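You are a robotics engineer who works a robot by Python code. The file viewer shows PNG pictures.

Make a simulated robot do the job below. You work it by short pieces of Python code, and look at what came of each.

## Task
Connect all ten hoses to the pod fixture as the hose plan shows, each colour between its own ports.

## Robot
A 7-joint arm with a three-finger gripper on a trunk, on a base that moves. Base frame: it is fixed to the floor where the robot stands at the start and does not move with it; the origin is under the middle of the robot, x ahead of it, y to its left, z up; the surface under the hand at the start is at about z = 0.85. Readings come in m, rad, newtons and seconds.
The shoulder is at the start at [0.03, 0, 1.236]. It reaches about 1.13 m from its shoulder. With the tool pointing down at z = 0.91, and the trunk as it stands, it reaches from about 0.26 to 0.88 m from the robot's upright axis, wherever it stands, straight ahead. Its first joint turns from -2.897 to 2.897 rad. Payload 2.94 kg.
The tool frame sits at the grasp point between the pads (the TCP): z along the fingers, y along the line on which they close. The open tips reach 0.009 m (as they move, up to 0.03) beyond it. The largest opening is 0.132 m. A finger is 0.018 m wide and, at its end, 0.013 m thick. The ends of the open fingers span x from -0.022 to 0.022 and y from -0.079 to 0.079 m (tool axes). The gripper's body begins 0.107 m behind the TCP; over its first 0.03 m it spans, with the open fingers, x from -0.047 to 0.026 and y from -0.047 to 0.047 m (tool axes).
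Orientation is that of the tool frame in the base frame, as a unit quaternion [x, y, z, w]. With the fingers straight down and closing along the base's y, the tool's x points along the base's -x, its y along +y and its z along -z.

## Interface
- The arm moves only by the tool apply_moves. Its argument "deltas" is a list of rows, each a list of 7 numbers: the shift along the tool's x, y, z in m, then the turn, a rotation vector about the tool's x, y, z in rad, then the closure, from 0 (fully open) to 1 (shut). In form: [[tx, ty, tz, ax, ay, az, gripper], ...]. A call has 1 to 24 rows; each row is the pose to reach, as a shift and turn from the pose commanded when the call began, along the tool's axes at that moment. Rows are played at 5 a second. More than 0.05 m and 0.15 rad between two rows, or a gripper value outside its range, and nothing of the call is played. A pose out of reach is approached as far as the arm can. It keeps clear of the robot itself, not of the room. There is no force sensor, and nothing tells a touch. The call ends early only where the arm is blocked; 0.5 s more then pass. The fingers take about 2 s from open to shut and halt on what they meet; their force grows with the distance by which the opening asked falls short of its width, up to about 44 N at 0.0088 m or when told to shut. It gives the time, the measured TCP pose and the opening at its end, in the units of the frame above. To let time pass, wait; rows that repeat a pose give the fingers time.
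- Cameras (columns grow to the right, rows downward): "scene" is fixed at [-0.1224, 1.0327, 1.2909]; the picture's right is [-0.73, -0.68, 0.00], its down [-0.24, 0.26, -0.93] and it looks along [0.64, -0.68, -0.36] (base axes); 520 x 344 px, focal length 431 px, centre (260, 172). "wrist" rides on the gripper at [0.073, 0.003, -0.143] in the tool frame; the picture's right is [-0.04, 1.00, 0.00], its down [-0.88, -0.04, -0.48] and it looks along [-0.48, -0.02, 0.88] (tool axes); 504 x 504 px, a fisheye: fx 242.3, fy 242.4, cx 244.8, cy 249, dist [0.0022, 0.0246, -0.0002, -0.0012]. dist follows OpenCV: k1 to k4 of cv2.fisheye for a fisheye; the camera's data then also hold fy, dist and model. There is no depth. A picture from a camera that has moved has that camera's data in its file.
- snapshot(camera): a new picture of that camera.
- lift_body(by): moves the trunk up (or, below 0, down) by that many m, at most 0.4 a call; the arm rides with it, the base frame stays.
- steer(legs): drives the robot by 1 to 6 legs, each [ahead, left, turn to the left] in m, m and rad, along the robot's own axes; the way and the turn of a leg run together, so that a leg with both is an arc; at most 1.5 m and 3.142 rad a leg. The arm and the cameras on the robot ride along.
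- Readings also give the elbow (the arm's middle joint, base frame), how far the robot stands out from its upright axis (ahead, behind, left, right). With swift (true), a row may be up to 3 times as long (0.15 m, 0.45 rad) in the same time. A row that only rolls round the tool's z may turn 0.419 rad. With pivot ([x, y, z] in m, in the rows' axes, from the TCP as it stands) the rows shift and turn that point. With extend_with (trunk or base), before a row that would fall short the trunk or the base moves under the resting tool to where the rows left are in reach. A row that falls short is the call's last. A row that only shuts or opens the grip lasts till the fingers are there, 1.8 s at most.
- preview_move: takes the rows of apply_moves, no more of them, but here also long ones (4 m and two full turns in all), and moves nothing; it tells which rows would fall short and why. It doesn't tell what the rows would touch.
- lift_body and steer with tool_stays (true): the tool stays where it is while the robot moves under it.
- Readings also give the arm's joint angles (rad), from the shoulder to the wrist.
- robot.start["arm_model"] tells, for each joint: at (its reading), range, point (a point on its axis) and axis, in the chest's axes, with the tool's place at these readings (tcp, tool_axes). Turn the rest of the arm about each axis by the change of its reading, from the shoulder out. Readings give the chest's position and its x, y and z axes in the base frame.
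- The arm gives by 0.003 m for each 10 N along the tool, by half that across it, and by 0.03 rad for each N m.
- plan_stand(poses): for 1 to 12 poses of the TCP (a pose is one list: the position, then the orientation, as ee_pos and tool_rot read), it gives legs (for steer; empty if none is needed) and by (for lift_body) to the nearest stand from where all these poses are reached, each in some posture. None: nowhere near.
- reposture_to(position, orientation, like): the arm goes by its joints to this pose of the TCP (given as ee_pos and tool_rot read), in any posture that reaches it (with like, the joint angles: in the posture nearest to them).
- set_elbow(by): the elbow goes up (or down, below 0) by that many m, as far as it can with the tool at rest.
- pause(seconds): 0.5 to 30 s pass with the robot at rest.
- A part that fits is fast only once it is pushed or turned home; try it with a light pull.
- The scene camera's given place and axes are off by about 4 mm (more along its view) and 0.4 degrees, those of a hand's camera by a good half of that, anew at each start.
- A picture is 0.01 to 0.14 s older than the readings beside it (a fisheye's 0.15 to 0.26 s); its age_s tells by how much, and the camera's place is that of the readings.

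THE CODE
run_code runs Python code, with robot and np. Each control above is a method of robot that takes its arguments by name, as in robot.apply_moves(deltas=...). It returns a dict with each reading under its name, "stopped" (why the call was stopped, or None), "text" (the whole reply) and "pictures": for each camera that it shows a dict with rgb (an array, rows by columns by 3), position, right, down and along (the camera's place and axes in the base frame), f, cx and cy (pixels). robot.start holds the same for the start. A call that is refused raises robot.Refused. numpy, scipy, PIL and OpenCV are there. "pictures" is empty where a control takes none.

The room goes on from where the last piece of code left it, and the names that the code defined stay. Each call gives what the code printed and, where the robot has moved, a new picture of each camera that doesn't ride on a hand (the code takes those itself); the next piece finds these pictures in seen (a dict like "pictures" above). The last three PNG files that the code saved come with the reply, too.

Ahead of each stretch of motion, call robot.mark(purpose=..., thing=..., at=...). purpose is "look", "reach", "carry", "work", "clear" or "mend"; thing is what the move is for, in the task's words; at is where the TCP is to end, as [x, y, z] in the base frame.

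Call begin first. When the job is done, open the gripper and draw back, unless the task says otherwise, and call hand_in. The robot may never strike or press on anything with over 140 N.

Request:
begin()

```text
The code runs in /workdir/runs/start0.
clock: 0.0
ee_pos: [0.4338, -0.2462, 1.2193]
tool_rot: [0.0, 1.0, 0.0, -0.002]
grip_width: 0.1321
joint angles: [0.55, -0.014, 0.267, 1.857, 0.002, 1.03, -0.55]
elbow: [0.1088, -0.0489, 1.6654]
trunk travel left (down, up): [-0.3, 0.24]
robot x, y, heading: [0.001, 0.0002, 0.001]
stands out: [0.497, 0.27, 0.273, 0.334]
chest position: [0.0026, -0.0001, 1.236]
chest axes: [[1.0, 0.0, -0.003], [0.0, 1.0, 0.0006], [0.003, -0.0006, 1.0]]
at 0 s; pictures: scene
```

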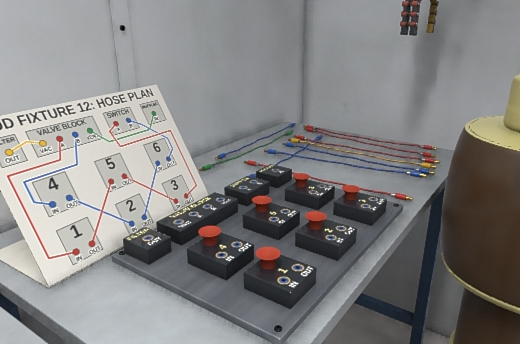

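```python
import numpy as np, cv2, json
from PIL import Image
print(robot.start.keys())
print(robot.start['text'])
print(robot.start['arm_model'])
s=robot.snapshot(camera='scene'); w=robot.snapshot(camera='wrist')
print(s.keys()); print(s['text']); print(w['text'])
for n,r in (('scene',s),('wrist',w)):
    p=r['pictures'][n]
    print({k:v for k,v in p.items() if k!='rgb'})
    im=Image.fromarray(p['rgb']); im.resize((im.width*3,im.height*3),Image.LANCZOS).save(n+'0.png')
```

```text
dict_keys(['stopped', 'text', 'clock', 'ee_pos', 'tool_rot', 'grip_width', 'joint angles', 'elbow', 'trunk travel left (down, up)', 'robot x, y, heading', 'stands out', 'chest position', 'chest axes', 'pictures', 'arm_model'])
clock: 0.0
ee_pos: [0.4338, -0.2462, 1.2193]
tool_rot: [0.0, 1.0, 0.0, -0.002]
grip_width: 0.1321
joint angles: [0.55, -0.014, 0.267, 1.857, 0.002, 1.03, -0.55]
elbow: [0.1088, -0.0489, 1.6654]
trunk travel left (down, up): [-0.3, 0.24]
robot x, y, heading: [0.001, 0.0002, 0.001]
stands out: [0.497, 0.27, 0.273, 0.334]
chest position: [0.0026, -0.0001, 1.236]
chest axes: [[1.0, 0.0, -0.003], [0.0, 1.0, 0.0006], [0.003, -0.0006, 1.0]]
{'at': [0.5496, -0.01414, 0.26686, 1.85633, 0.00122, 1.03044, -0.5503], 'range': [[-2.86234, 2.86234], [-1.46608, 2.05949], [-0.45379, 1.65806], [0.03491, 2.56563], [-2.86234, 2.86234], [-2.00713, 2.00713], [-3.00197, 3.00197]], 'point': [[0.0268, 0.0006, -0.1768], [0.0263, 0.0007, 0.0012], [0.0229, 0.0025, 0.2247], [0.1043, -0.0477, 0.4311], [0.2193, -0.1181, 0.3994], [0.4252, -0.244, 0.2562], [0.4256, -0.2441, 0.1862]], 'axis': [[0.003, -0.0006, -1.0], [0.5224, 0.8527, 0.0011], [0.5224, 0.8527, 0.0011], [0.5224, 0.8527, 0.0011], [0.7336, -0.4488, -0.5103], [0.5229, 0.8524, 0.0021], [0.0051, -0.0007, -1.0]], 'slides': [False, False, False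, False, False, False, False], 'tcp': [0.4266, -0.2442, -0.0118], 'tool_axes': [[-1.0, -0.0001, -0.0051], [-0.0001, 1.0, -0.0007], [0.0051, -0.0007, -1.0]]}
dict_keys(['stopped', 'text', 'taken', 'pictures'])
taken
taken
{'position': array([-0.1224,  1.0327,  1.2909]), 'right': array([-0.7286, -0.6849,  0.    ]), 'down': array([-0.2433,  0.2588, -0.9348]), 'along': array([ 0.6403, -0.6811, -0.3552]), 'f': 431.2, 'cx': 260.0, 'cy': 172.0, 'age_s': 0.035}
{'position': array([ 0.362 , -0.2431,  1.3629]), 'right': array([0.0439, 0.9991, 0.0015]), 'down': array([ 0.8792, -0.0393,  0.4747]), 'along': array([ 0.4743, -0.0195, -0.8802]), 'f': 242.3, 'cx': 244.8, 'cy': 249.0, 'fy': 242.4, 'dist': array([ 0.0022,  0.0246, -0.0002, -0.0012]), 'model': 'fisheye', 'age_s': 0.201}
at 0 s; pictures: scene0.png, wrist0.png
```

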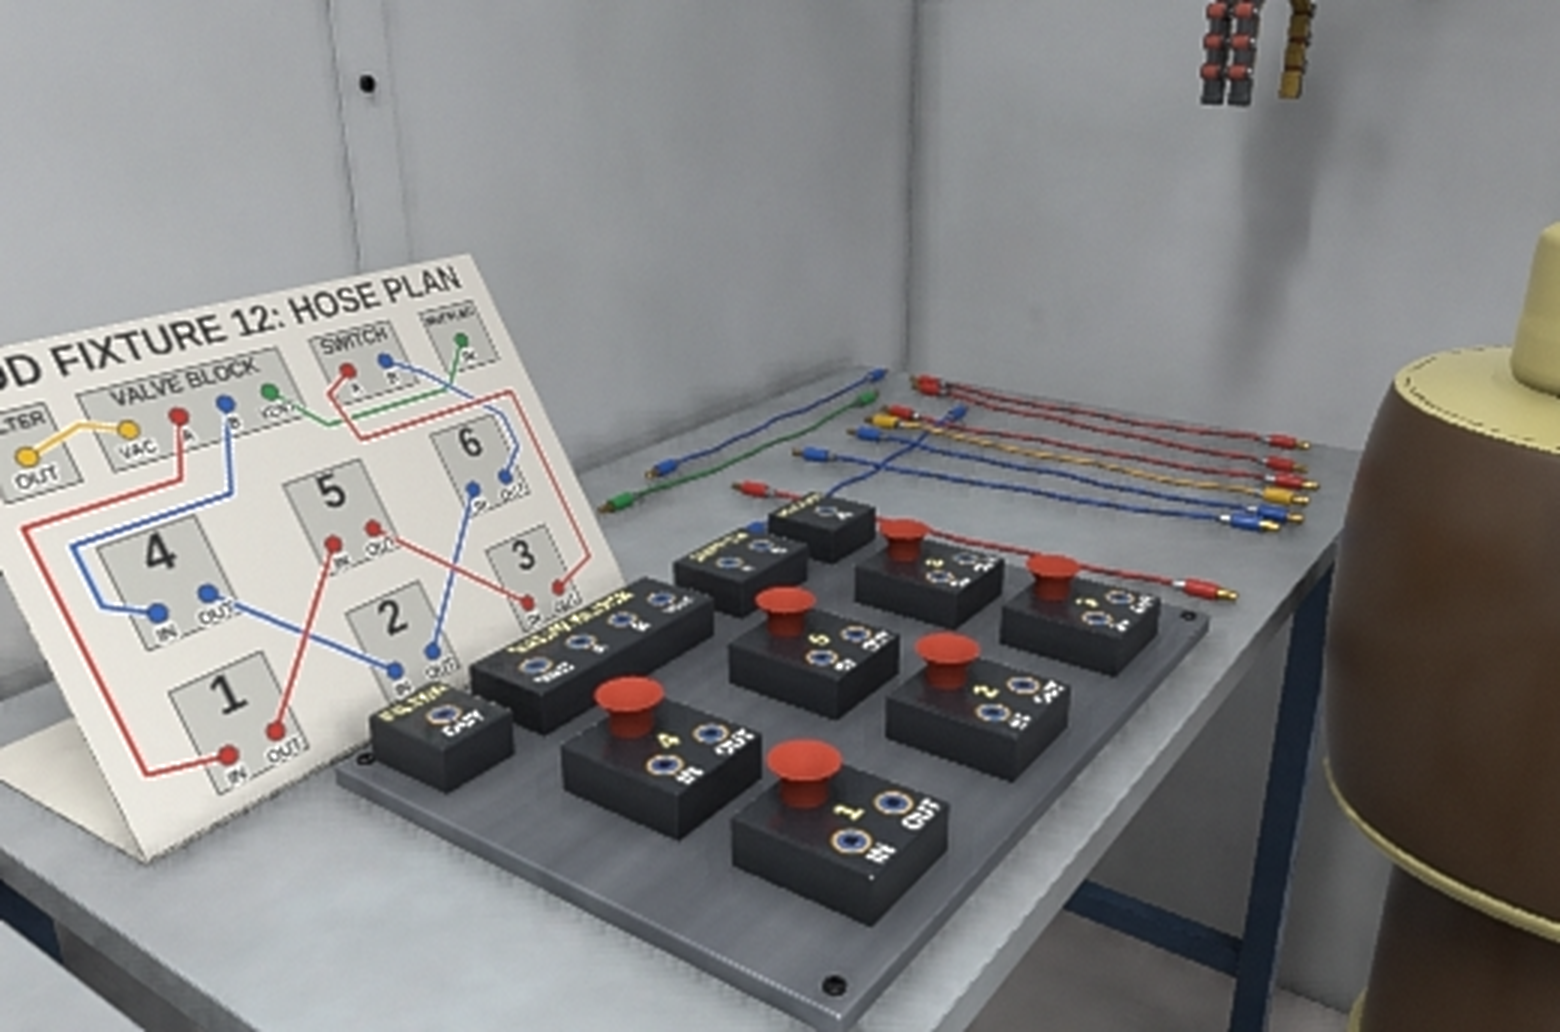

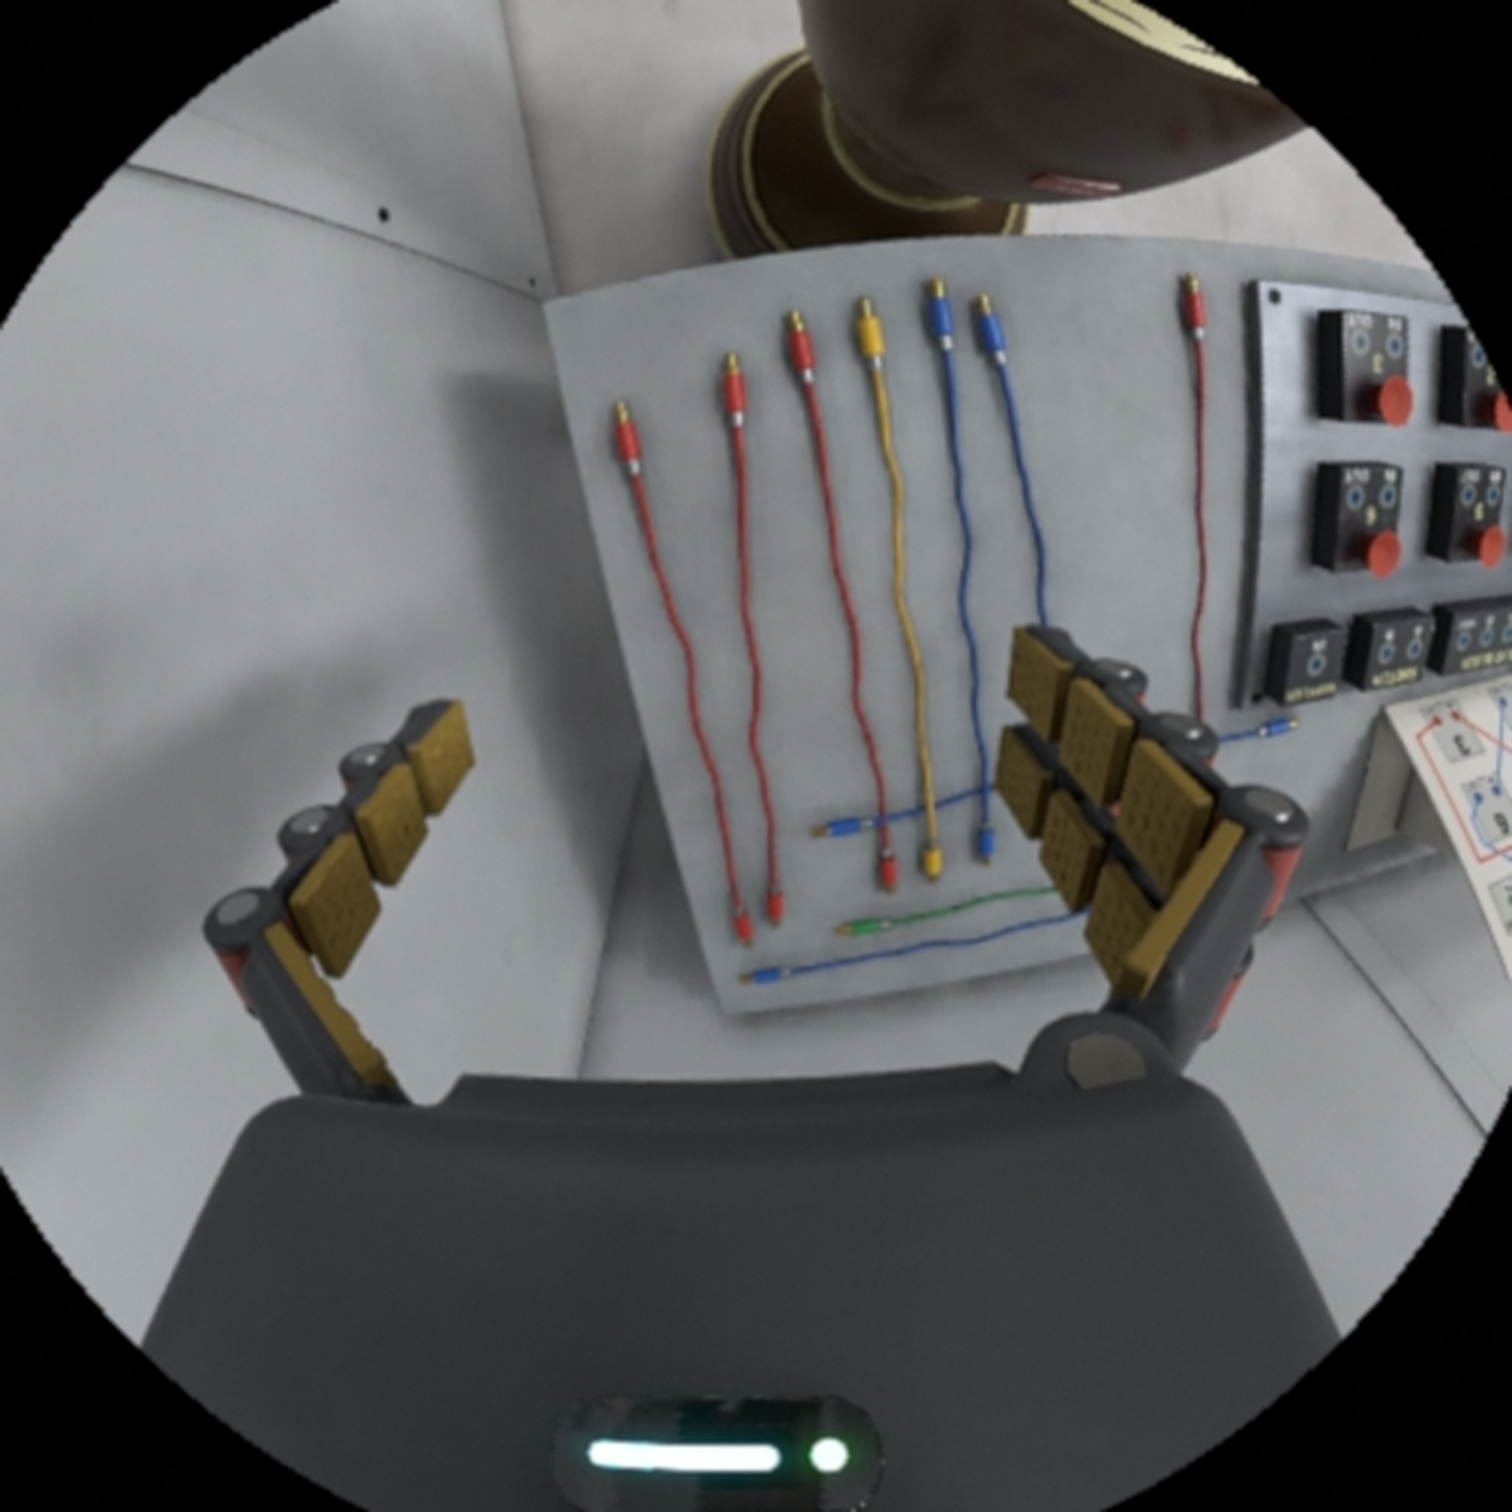

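```python
src = r'''
import numpy as np, cv2
from PIL import Image, ImageDraw
from scipy.spatial.transform import Rotation as Rot
def camR(p): 
    M=np.stack([p['right'],p['down'],p['along']],1)
    u,s,vt=np.linalg.svd(M); return u@vt
def proj(p,X):
    X=np.asarray(X,float); c=(X-p['position'])@camR(p)
    if p.get('model')=='fisheye':
        r=np.hypot(c[...,0],c[...,1])+1e-12; th=np.arctan2(r,c[...,2]); k=p['dist']
        td=th*(1+k[0]*th**2+k[1]*th**4+k[2]*th**6+k[3]*th**8)
        return np.stack([p['f']*td*c[...,0]/r+p['cx'],p['fy']*td*c[...,1]/r+p['cy']],-1)
    return np.stack([p['f']*c[...,0]/c[...,2]+p['cx'],p['f']*c[...,1]/c[...,2]+p['cy']],-1)
def ray(p,uv):
    uv=np.asarray(uv,float)
    if p.get('model')=='fisheye':
        x=(uv[...,0]-p['cx'])/p['f']; y=(uv[...,1]-p['cy'])/p['fy']; td=np.hypot(x,y)+1e-12; k=p['dist']; th=td.copy()
        for i in range(12):
            g=th*(1+k[0]*th**2+k[1]*th**4+k[2]*th**6+k[3]*th**8)-td
            th=th-g/(1+3*k[0]*th**2+5*k[1]*th**4+7*k[2]*th**6+9*k[3]*th**8)
        d=np.stack([np.sin(th)*x/td,np.sin(th)*y/td,np.cos(th)],-1)
    else:
        d=np.stack([(uv[...,0]-p['cx'])/p['f'],(uv[...,1]-p['cy'])/p['f'],np.ones_like(uv[...,0])],-1)
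        d=d/np.linalg.norm(d,axis=-1,keepdims=True)
    return d@camR(p).T
def onz(p,uv,z):
    d=ray(p,uv); t=(z-p['position'][2])/d[...,2]
    return p['position']+d*t[...,None]
def tri(obs):
    A=np.zeros((3,3)); b=np.zeros(3)
    for p,uv in obs:
        d=ray(p,uv); M=np.eye(3)-np.outer(d,d); A+=M; b+=M@p['position']
    X=np.linalg.solve(A,b)
    return X,[np.round(proj(p,X)-np.array(uv),2) for p,uv in obs]
def ortho(p,z,xr,yr,res=0.001,grid=0.05,fn=None):
    # picture up = +x, picture left = +y
    xs=np.arange(xr[1],xr[0],-res); ys=np.arange(yr[1],yr[0],-res)
    X=np.stack(list(np.meshgrid(xs,ys,indexing='ij'))+[np.full((len(xs),len(ys)),z)],-1)
    uv=proj(p,X).astype(np.float32)
    im=cv2.remap(np.ascontiguousarray(p['rgb']),uv[...,0],uv[...,1],cv2.INTER_CUBIC)
    im=np.clip(im,0,255).astype(np.uint8)
    I=Image.fromarray(im)
    if grid:
        D=ImageDraw.Draw(I,'RGBA')
        for x in np.arange(np.ceil(xr[0]/grid)*grid,xr[1],grid):
            r=(xr[1]-x)/res; D.line([(0,r),(I.width,r)],fill=(0,255,255,60)); D.text((2,r-11),'%.3f'%x,fill=(255,255,0))
        for y in np.arange(np.ceil(yr[0]/grid)*grid,yr[1],grid):
            c=(yr[1]-y)/res; D.line([(c,0),(c,I.height)],fill=(0,255,255,60)); D.text((c+2,2),'%.3f'%y,fill=(255,255,0))
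    if fn: I.save(fn)
    return I
def crop(p,box,k=6,fn=None,pts=None,tick=10,gain=1.0,gam=1.0):
    x0,y0,x1,y1=[int(v) for v in box]
    a=p['rgb'].astype(np.float32)
    W=int((x1-x0)*k);H=int((y1-y0)*k)
    u,v=np.meshgrid(x0+np.arange(W)/k,y0+np.arange(H)/k)
    im=cv2.remap(a,u.astype(np.float32),v.astype(np.float32),cv2.INTER_CUBIC)
    im=255*(np.clip(im*gain,0,255)/255)**gam
    I=Image.fromarray(im.astype(np.uint8)); D=ImageDraw.Draw(I,'RGBA')
    if tick:
        for x in range(-(-x0//tick)*tick,x1,tick):
            D.line([((x-x0)*k,0),((x-x0)*k,7)],fill=(255,255,0)); D.text(((x-x0)*k+2,7),str(x),fill=(255,255,0))
        for y in range(-(-y0//tick)*tick,y1,tick):
            D.line([(0,(y-y0)*k),(7,(y-y0)*k)],fill=(255,255,0)); D.text((8,(y-y0)*k-5),str(y),fill=(255,255,0))
    if pts is not None:
        for q in pts:
            cx,cy=(q[0]-x0)*k,(q[1]-y0)*k
            D.line([(cx-5,cy),(cx+5,cy)],fill=(0,255,0)); D.line([(cx,cy-5),(cx,cy+5)],fill=(0,255,0))
    if fn: I.save(fn)
    return I
'''
open('h1.py','w').write(src); exec(src)
def snap(cam,n=4):
    ps=[robot.snapshot(camera=cam)['pictures'][cam] for i in range(n)]
    p=dict(ps[-1]); p['rgb']=np.mean([q['rgb'].astype(np.float32) for q in ps],0).astype(np.float32)
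    return p
S0=snap('scene',8); W0=snap('wrist',8)
crop(S0,(0,80,220,290),6,'plan.png')
ortho(W0,0.85,(0.2,1.05),(-0.6,0.5),0.0008,fn='o1.png')
ortho(S0,0.90,(0.2,0.9),(0.0,0.8),0.0007,fn='o2.png')
```

```text
at 0 s; pictures: plan.png, o1.png, o2.png
```

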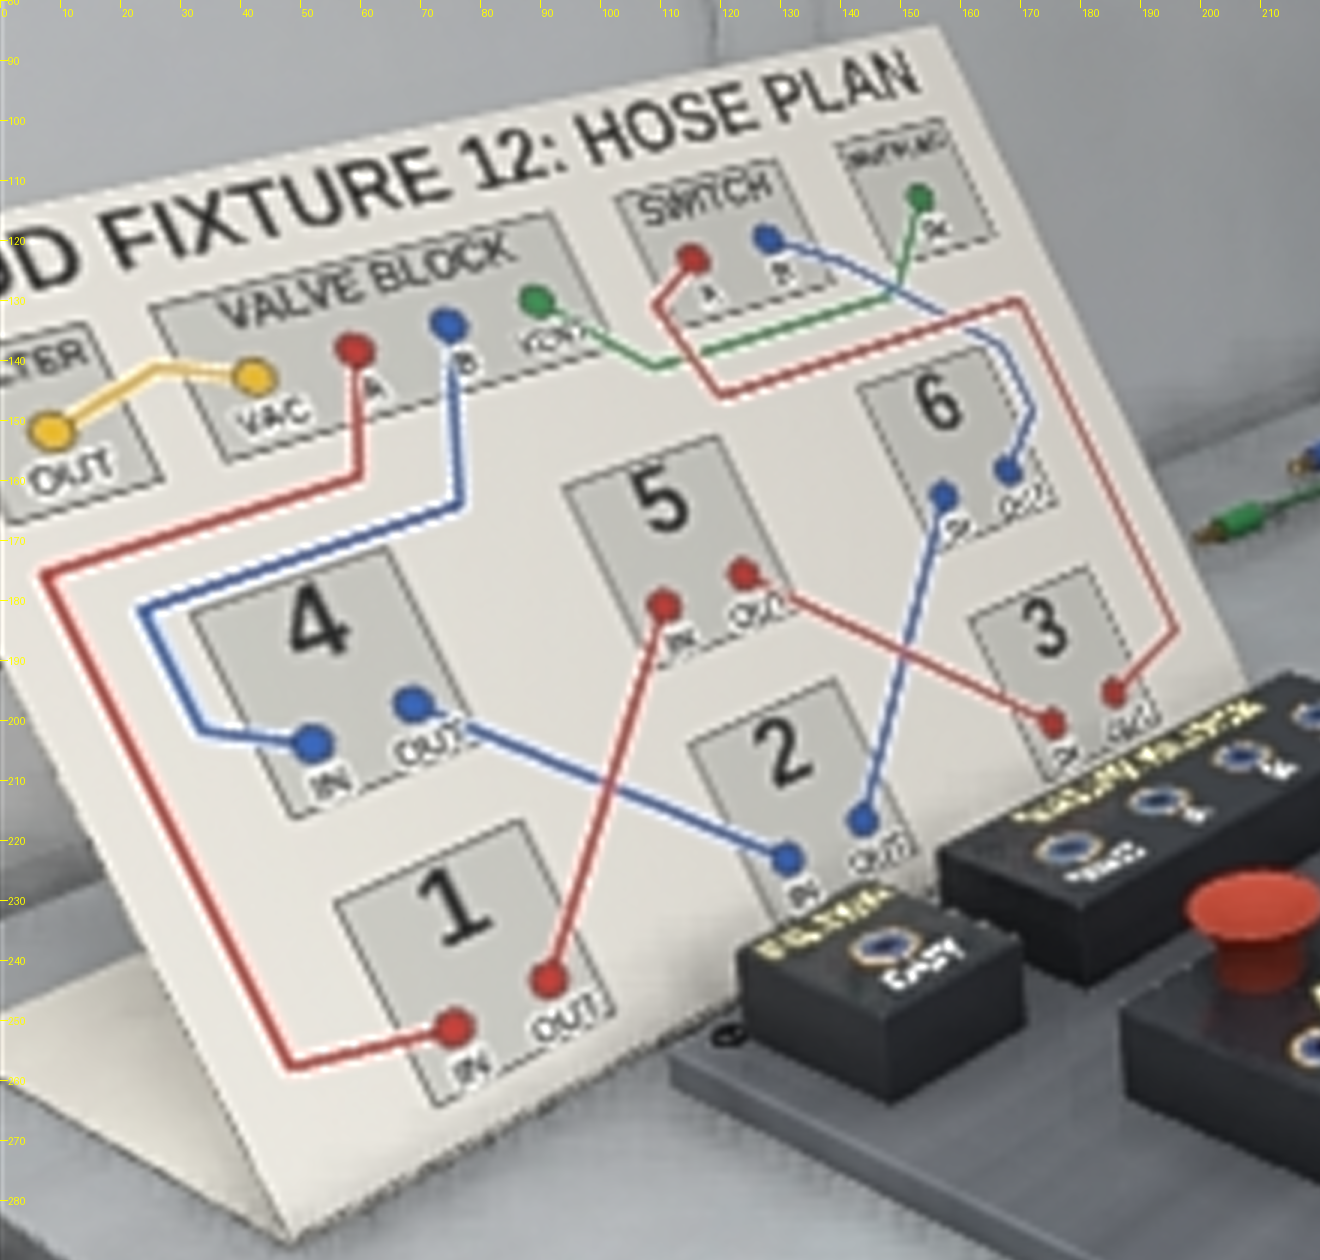

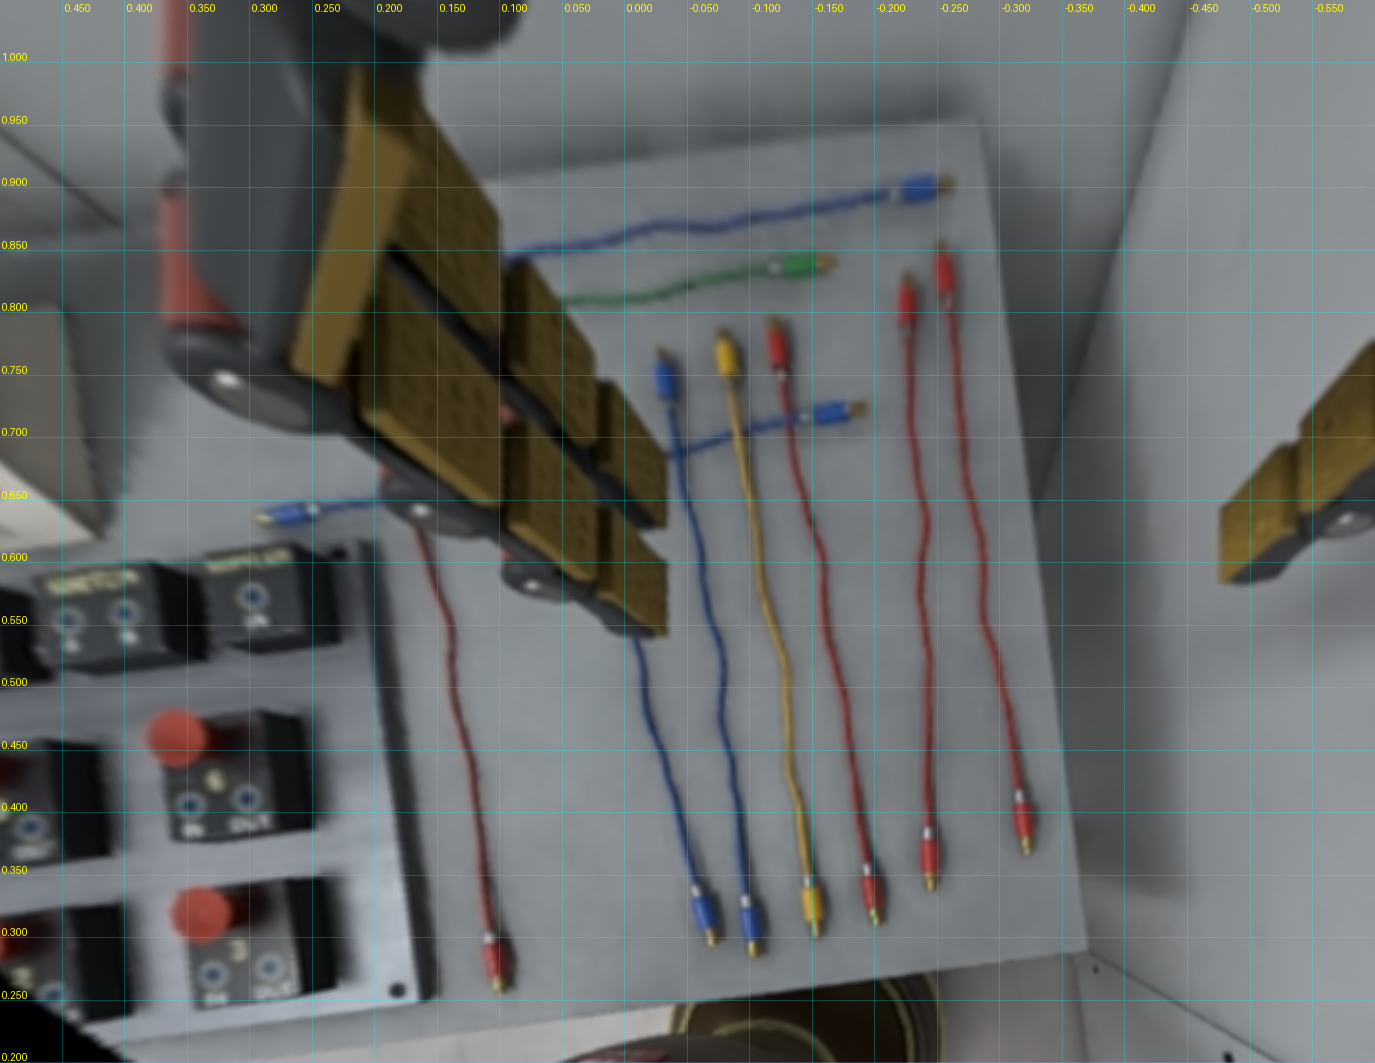

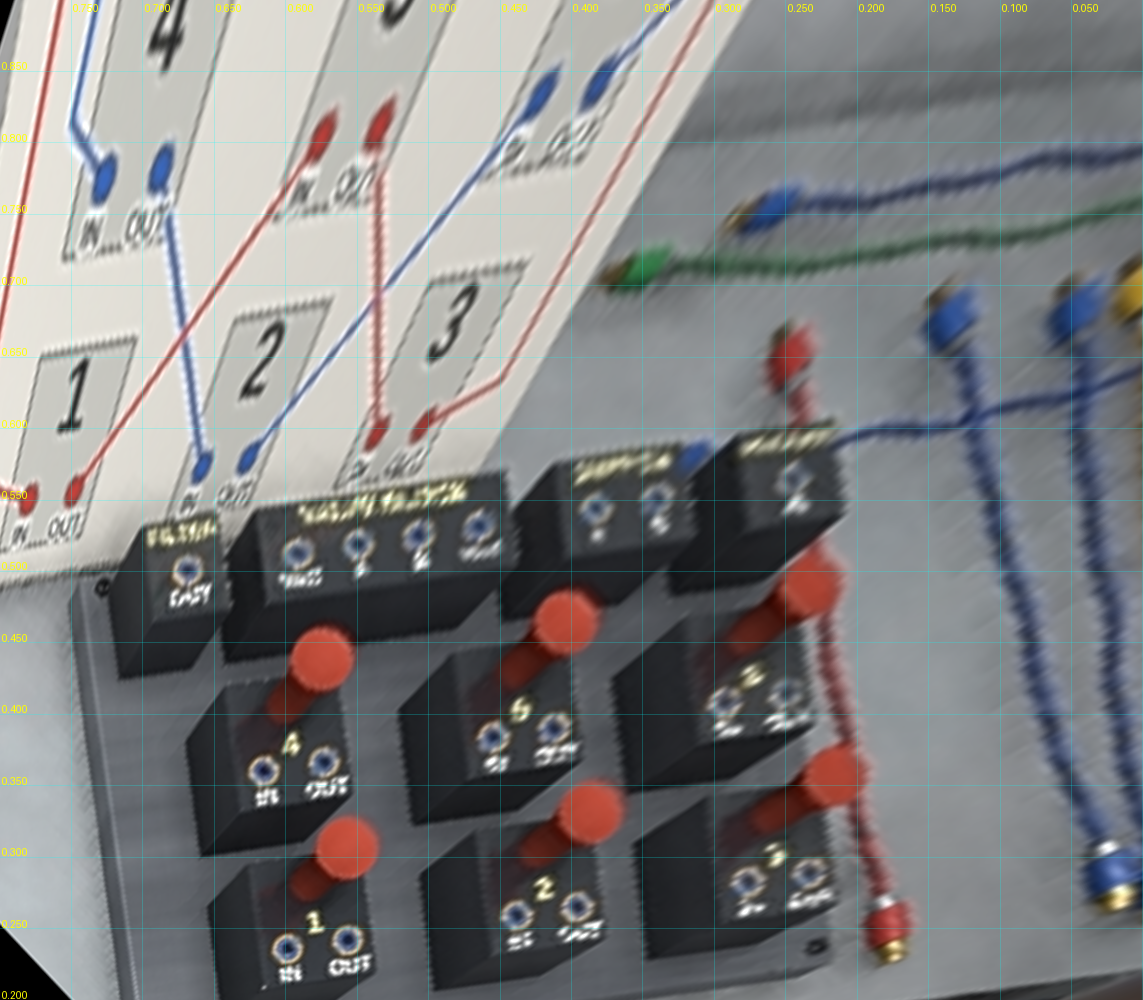

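```python
crop(S0,(110,150,420,344),4.5,'a.png')
crop(W0,(380,80,504,260),7,'b.png',gain=1.3)
crop(W0,(190,80,350,170),8,'c.png',gain=1.3)
```

```text
at 0 s; pictures: a.png, b.png, c.png
```

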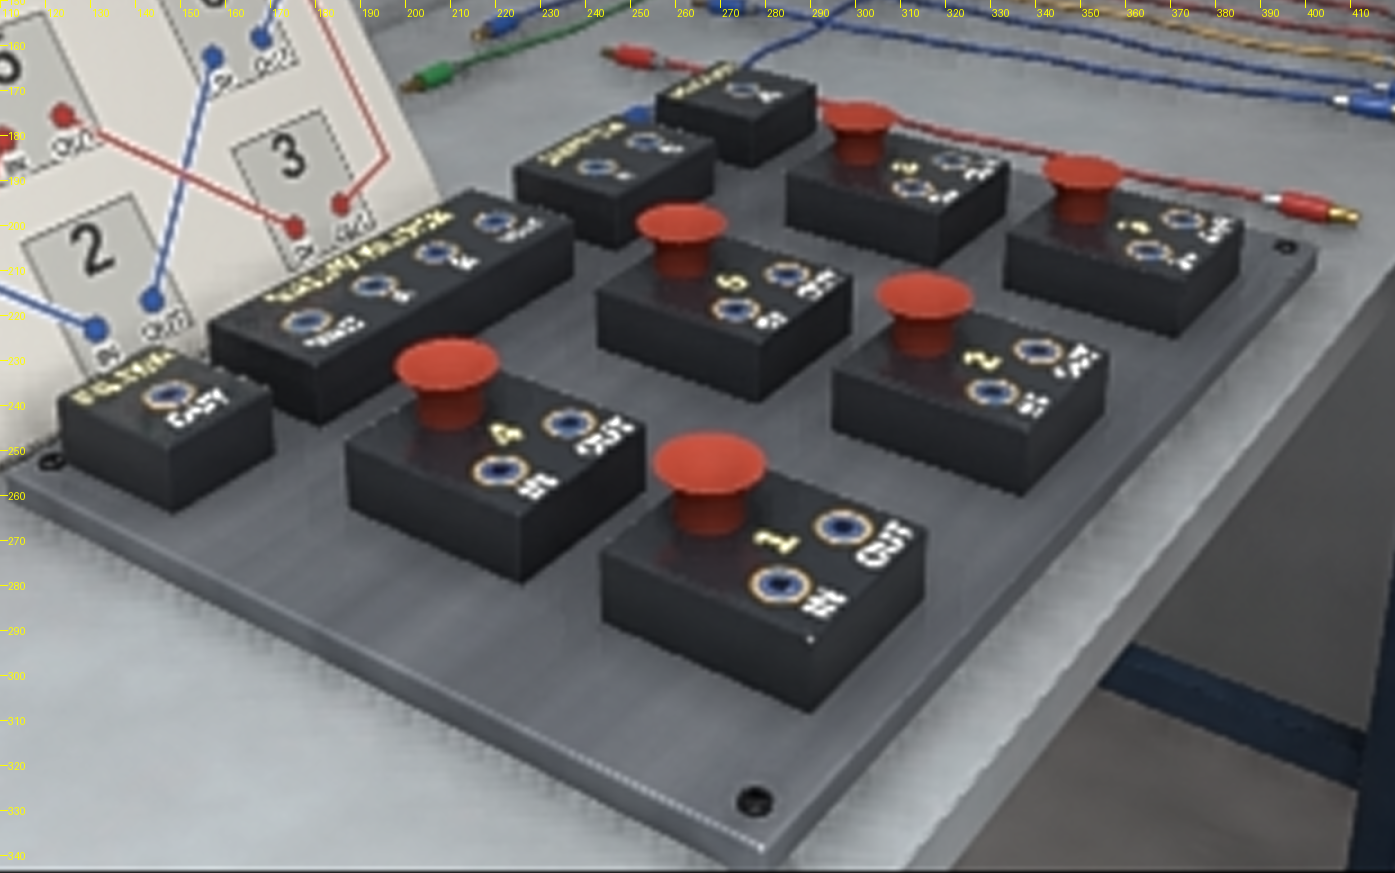

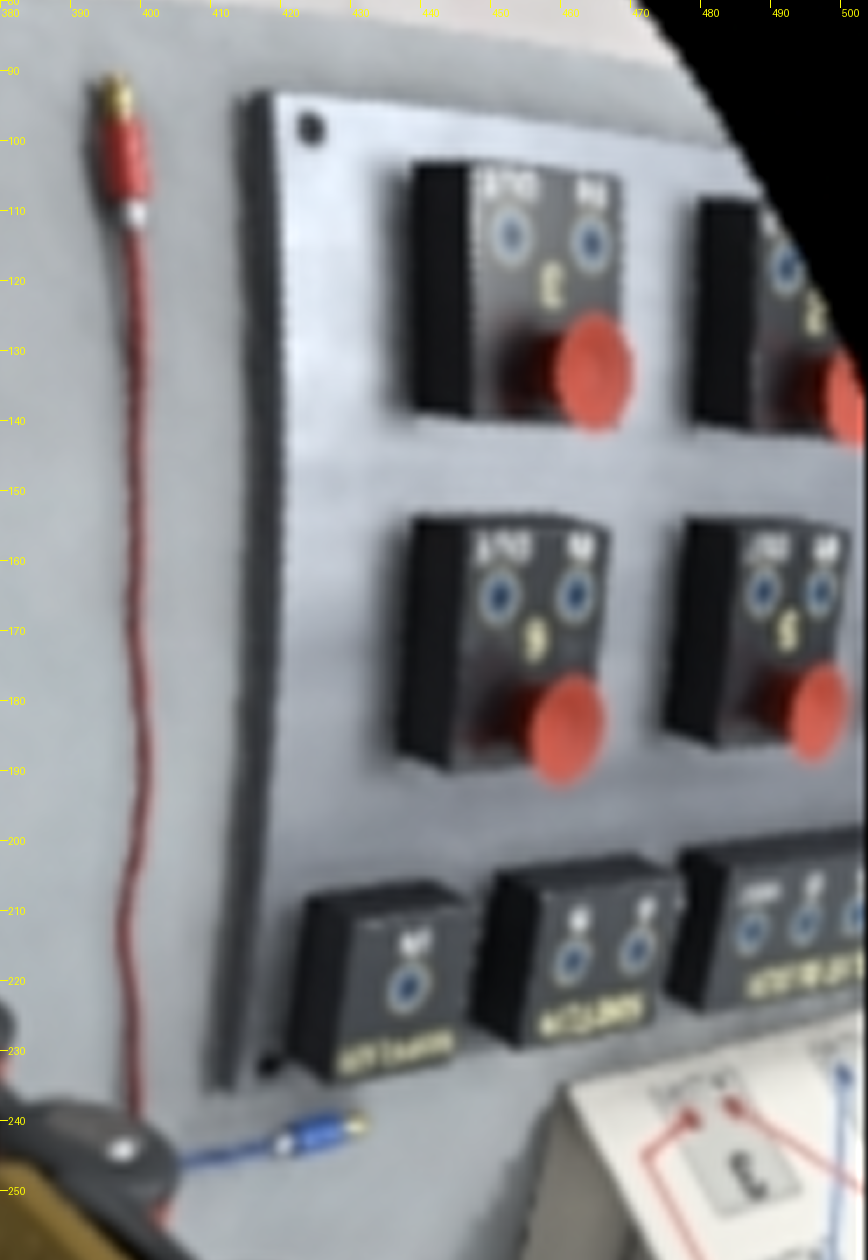

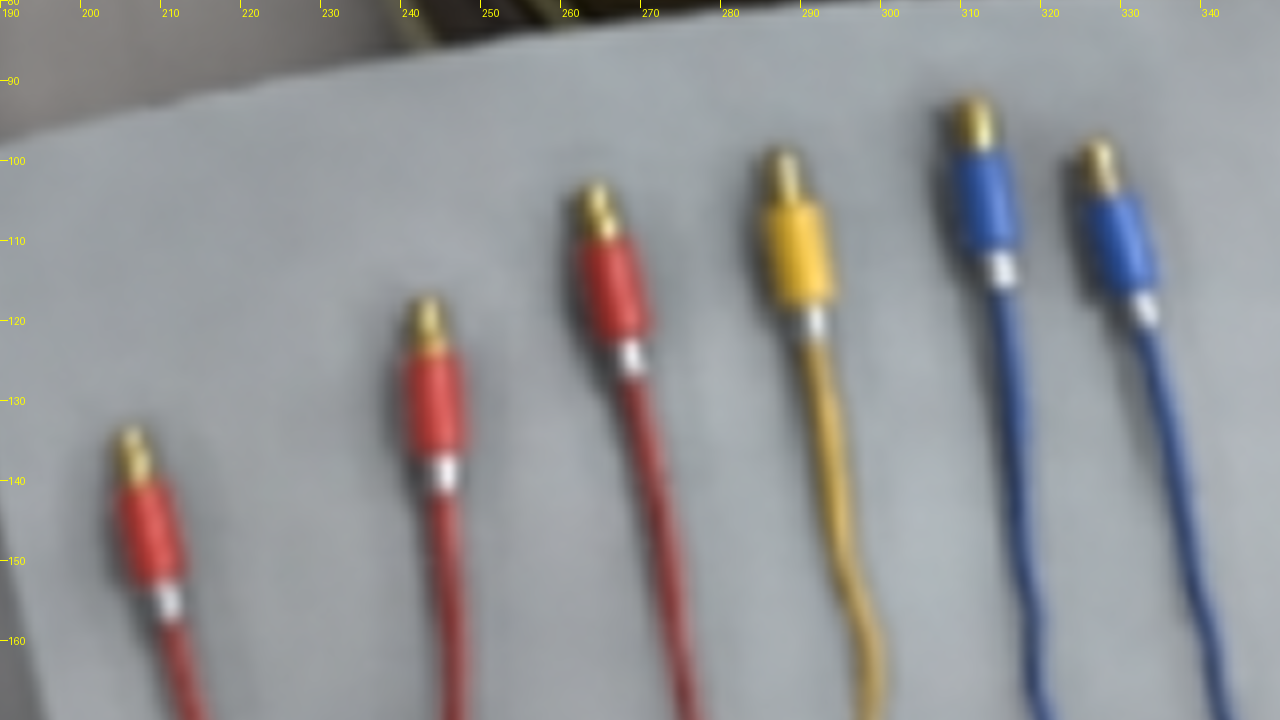

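```python
def sA(x,y): return (110+x/4.5,150+y/4.5)
def wB(x,y): return (380+x/7,80+y/7)
sp={'FOUT':sA(170,396),'VAC':sA(307,322),'VA':sA(375,286),'VB':sA(436,252),'VENT':sA(495,221),'SA':sA(597,167),'SB':sA(646,143),'MIN':sA(743,90),
'4IN':sA(500,470),'4OUT':sA(570,423),'1IN':sA(780,584),'1OUT':sA(843,526),'5IN':sA(735,309),'5OUT':sA(788,274),'2IN':sA(992,391),'2OUT':sA(1038,350),'6IN':sA(913,188),'6OUT':sA(953,160),'3IN':sA(1149,251),'3OUT':sA(1183,219)}
wp={'3OUT':wB(512,235),'3IN':wB(592,242),'2OUT':wB(787,267),'6OUT':wB(500,596),'6IN':wB(576,595),'5OUT':wB(764,592),'5IN':wB(821,592),'MIN':wB(408,987),'SB':wB(573,961),'SA':wB(638,950),'VENT':wB(753,930),'VB':wB(806,922)}
for k in wp:
    X,r=tri([(S0,sp[k]),(W0,wp[k])]); print(k,X.round(4),r)
for n,a,b in [('screw',sA(1286,246),wB(311,129)),('cup3',sA(1082,172),wB(595,372)),('cup6',sA(858,115),wB(567,730)),('cup5',sA(682,222),wB(818,712)),('redplug',sA(1305,208),wB(126,158)),('redtip',sA(1358,217),wB(117,72))]:
    X,r=tri([(S0,a),(W0,b)]); print(n,X.round(4),r)
crop(S0,(190,110,450,200),5.5,'a.png')
crop(W0,(220,250,380,340),8,'c.png',gain=1.3)
```

```text
3OUT [0.2863 0.2343 0.9003] [array([0.89, 0.32]), array([0.27, 0.83])]
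3IN [0.2803 0.2761 0.8994] [array([0.92, 0.35]), array([0.27, 0.81])]
2OUT [0.2648 0.3933 0.8983] [array([0.97, 0.45]), array([0.26, 0.74])]
6OUT [0.4091 0.2517 0.9005] [array([1.2 , 0.75]), array([0.53, 1.27])]
6IN [0.4039 0.2937 0.8995] [array([1.13, 0.73]), array([0.48, 1.14])]
5OUT [0.3881 0.4111 0.8985] [array([0.99, 0.72]), array([0.38, 0.86])]
5IN [0.383  0.4532 0.8978] [array([1.1 , 0.83]), array([0.41, 0.91])]
MIN [0.5564 0.2494 0.8998] [array([1.21, 1.11]), array([0.68, 1.48])]
SB [0.5438 0.3431 0.899 ] [array([0.99, 0.97]), array([0.53, 1.09])]
SA [0.5385 0.3847 0.899 ] [array([1.13, 1.14]), array([0.59, 1.19])]
VENT [0.5274 0.4654 0.8986] [array([1.15, 1.2 ]), array([0.56, 1.09])]
VB [0.5223 0.507  0.898 ] [array([1.14, 1.22]), array([0.54, 1.02])]
screw [0.2635 0.1663 0.8702] [array([0.7 , 0.18]), array([0.21, 0.66])]
cup3 [0.3269 0.2614 0.921 ] [array([1.29, 0.61]), array([0.47, 1.27])]
cup6 [0.4502 0.2792 0.9215] [array([1.51, 1.14]), array([0.74, 1.67])]
cup5 [0.4286 0.4379 0.92  ] [array([1.32, 1.14]), array([0.58, 1.2 ])]
redplug [0.2858 0.0971 0.8619] [array([0.9 , 0.21]), array([0.3 , 0.91])]
redtip [0.2585 0.0917 0.8634] [array([0.87, 0.16]), array([0.27, 0.86])]
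at 0 s; pictures: a.png, c.png
```

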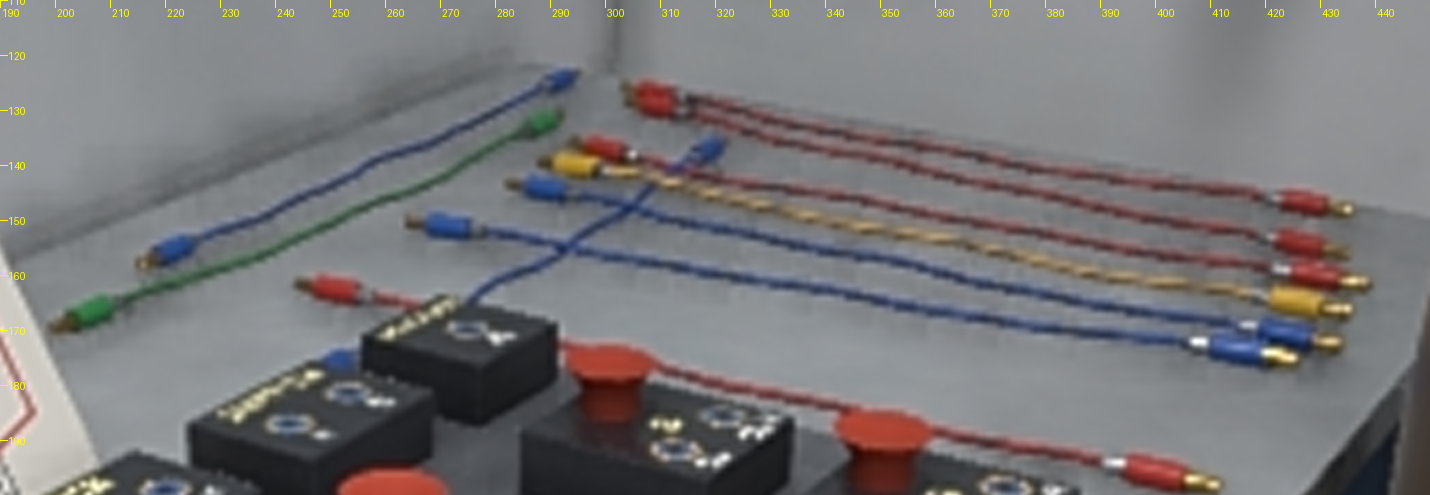

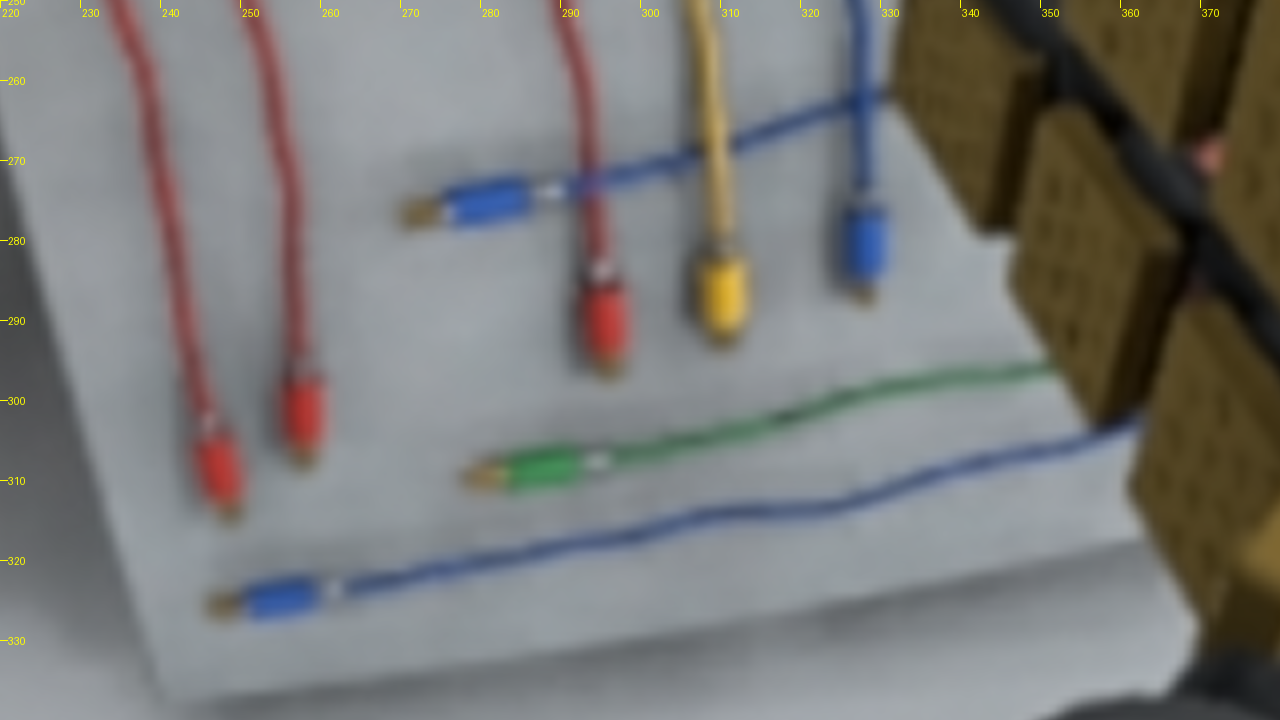

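```python
import time
crop(S0,(385,0,455,45),14,'a.png',gain=1.4)
crop(W0,(320,195,450,370),7,'b.png',gain=1.6)
crop(W0,(55,220,175,380),7,'c.png',gain=1.6)
P0={k:onz(S0,v,0.8995) for k,v in sp.items()}
for k,v in P0.items(): print(k,v.round(4))
```

```text
FOUT [0.5002 0.6688 0.8995]
VAC [0.5125 0.5915 0.8995]
VA [0.5188 0.549  0.8995]
VB [0.5263 0.5068 0.8995]
VENT [0.5324 0.4642 0.8995]
SA [0.5445 0.3825 0.8995]
SB [0.549  0.3412 0.8995]
MIN [0.5646 0.2448 0.8995]
4IN [0.361  0.615  0.8995]
4OUT [0.3668 0.5728 0.8995]
1IN [0.2366 0.5983 0.8995]
1OUT [0.243  0.5558 0.8995]
5IN [0.3848 0.4544 0.8995]
5OUT [0.3905 0.4114 0.8995]
2IN [0.2601 0.4375 0.8995]
2OUT [0.266  0.395  0.8995]
6IN [0.4083 0.2921 0.8995]
6OUT [0.4152 0.2479 0.8995]
3IN [0.2825 0.2761 0.8995]
3OUT [0.2893 0.2325 0.8995]
at 0 s; pictures: a.png, b.png, c.png
```

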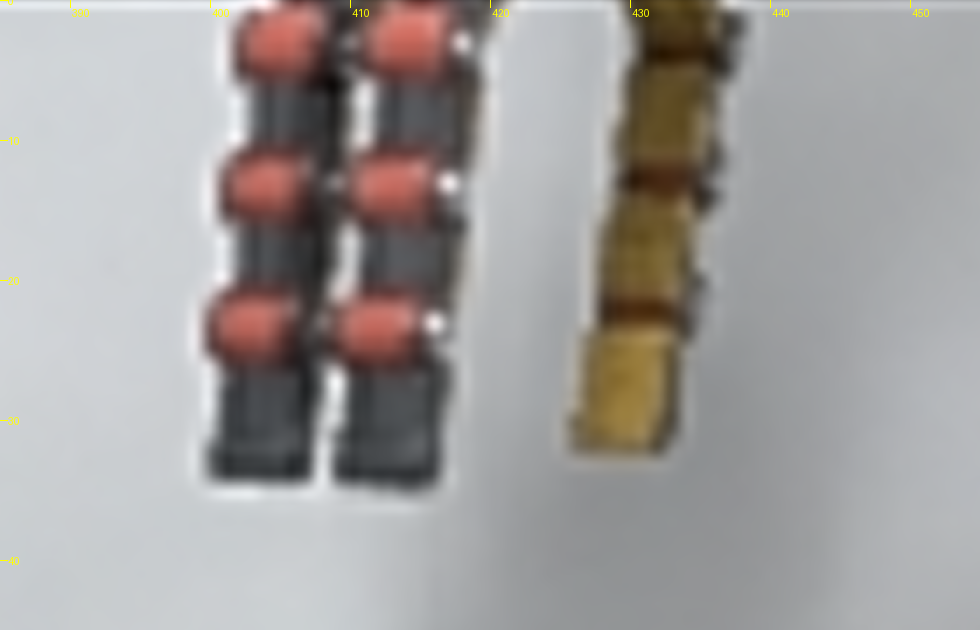

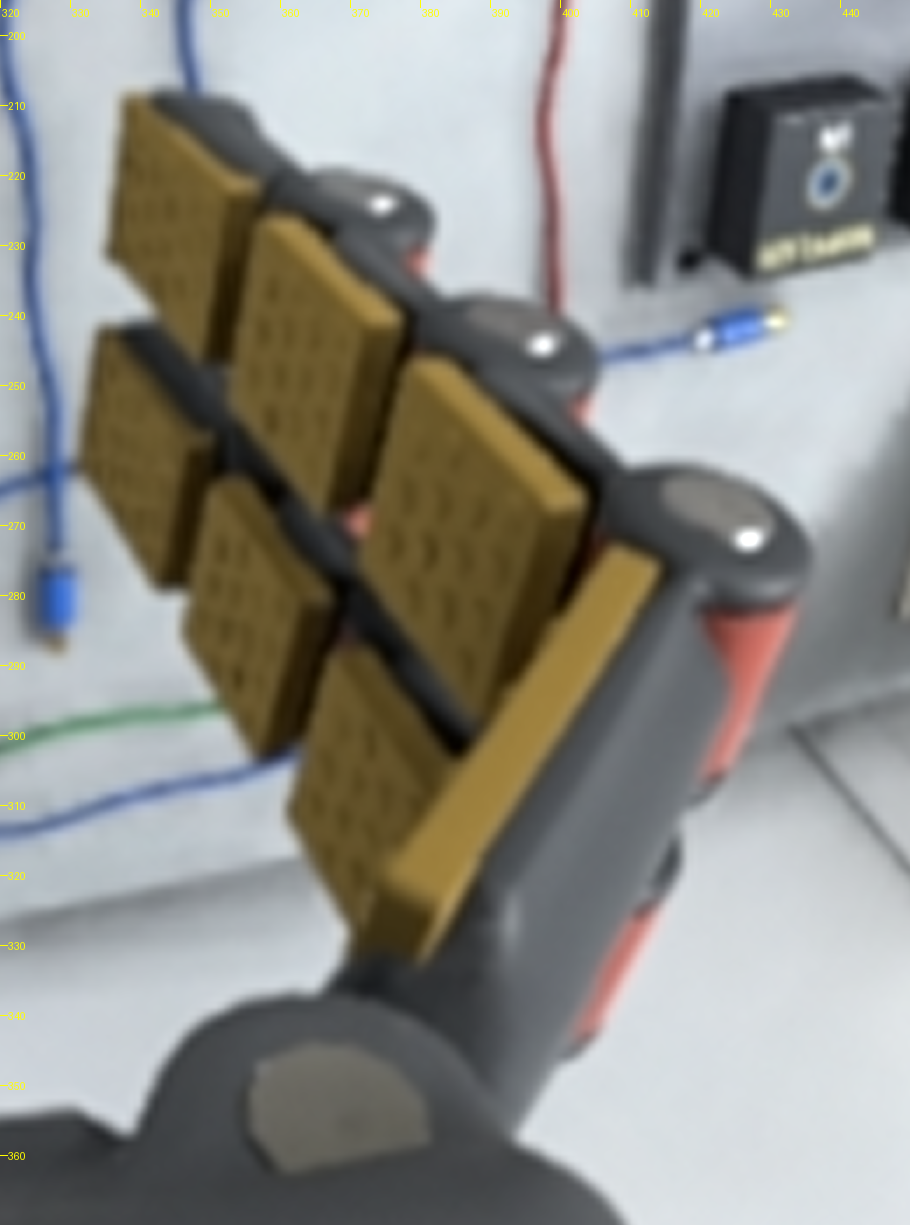

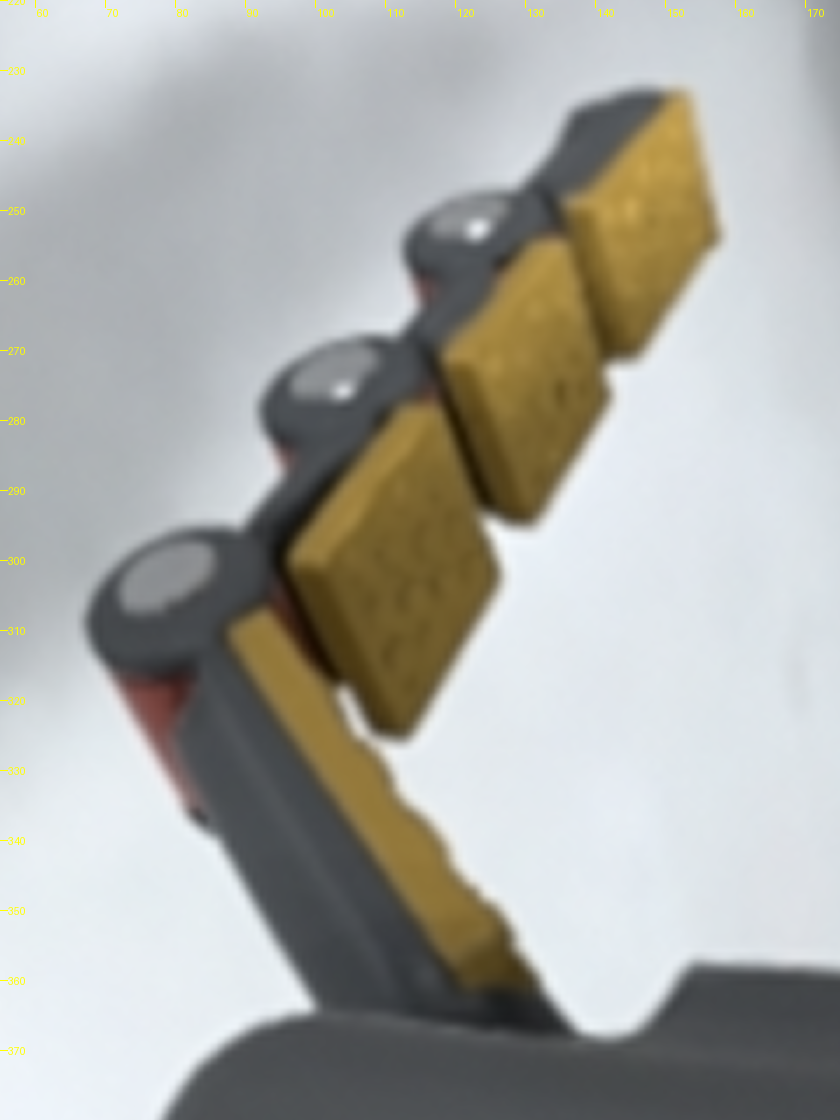

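```python
st=robot.start
Rt=Rot.from_quat(st['tool_rot']).as_matrix(); pt=np.array(st['ee_pos'])
camT=Rt.T@(W0['position']-pt); camRT=Rt.T@camR(W0)
print(camT,camRT)
WT=dict(W0); WT['position']=camT; WT['right'],WT['down'],WT['along']=camRT.T
def ony(p,uv,y):
    d=ray(p,uv); t=(y-p['position'][1])/d[...,1]; return p['position']+d*t[...,None]
b=lambda x,y:(320+x/7,195+y/7); c=lambda x,y:(55+x/7,220+y/7)
for n,uv in [('tip A +x',b(124,94)),('tip A -x',b(106,258)),('tip B +x',b(98,330)),('tip B -x',b(78,462)),('pad1 A base',b(222,190)),('pad2 A tip',b(262,218)),('pad2 A base',b(365,325)),('pad3 tip',b(412,365)),('pad3 base',b(548,505))]:
    print(n,ony(WT,uv,0.066).round(4))
for n,uv in [('tip +x',c(690,92)),('tip -x',c(721,240)),('pad1 base',c(595,210)),('pad1 base -x',c(635,358)),('pad3 base',c(325,565)),('pad3 base -x',c(405,738))]:
    print(n,ony(WT,uv,-0.066).round(4))
cc=lambda x,y:(190+x/8,80+y/8)
for n,l in [('red2',[cc(428,296),cc(432,352),cc(443,455),cc(446,492)]),('yel',[cc(782,147),cc(790,200),cc(810,308),cc(815,340)]),('blue',[cc(974,96),cc(982,152),cc(998,252),cc(1004,290)])]:
    X=onz(W0,np.array(l),0.861); print(n,X[0].round(4),np.linalg.norm(np.diff(X,axis=0),axis=1).round(4))
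print(np.linalg.norm(onz(W0,cc(405,400),0.861)-onz(W0,cc(465,400),0.861)), np.linalg.norm(onz(W0,cc(415,330),0.861)-onz(W0,cc(447,330),0.861)),np.linalg.norm(onz(W0,cc(439,600),0.856)-onz(W0,cc(465,600),0.856)))
```

```text
[ 0.07237382  0.0031     -0.14331165] [[-0.04386681 -0.87736141 -0.47782074]
 [ 0.99903599 -0.03932513 -0.01950978]
 [-0.00167324 -0.47821595  0.87824069]]
tip A +x [0.0181 0.066  0.0103]
tip A -x [0.0002 0.066  0.01  ]
tip B +x [-0.008   0.066   0.0096]
tip B -x [-0.0245  0.066   0.0098]
pad1 A base [ 0.0183  0.066  -0.0151]
pad2 A tip [ 0.0193  0.066  -0.0235]
pad2 A base [ 0.0192  0.066  -0.0429]
pad3 tip [ 0.0199  0.066  -0.0502]
pad3 base [ 0.0203  0.066  -0.069 ]
tip +x [ 0.0053 -0.066   0.0096]
tip -x [-0.012  -0.066   0.0088]
pad1 base [ 0.006  -0.066  -0.0171]
pad1 base -x [-0.0099 -0.066  -0.0174]
pad3 base [ 0.0077 -0.066  -0.069 ]
pad3 base -x [-0.0082 -0.066  -0.0693]
red2 [ 0.3376 -0.2438  0.861 ] [0.0144 0.0266 0.0096]
yel [ 0.3004 -0.1551  0.861 ] [0.0138 0.0282 0.0083]
blue [ 0.2849 -0.106   0.861 ] [0.0147 0.0263 0.01  ]
0.014893569397132135 0.007893633730678192 0.006663183780478063
at 0 s; pictures: none, as the robot has not moved
```

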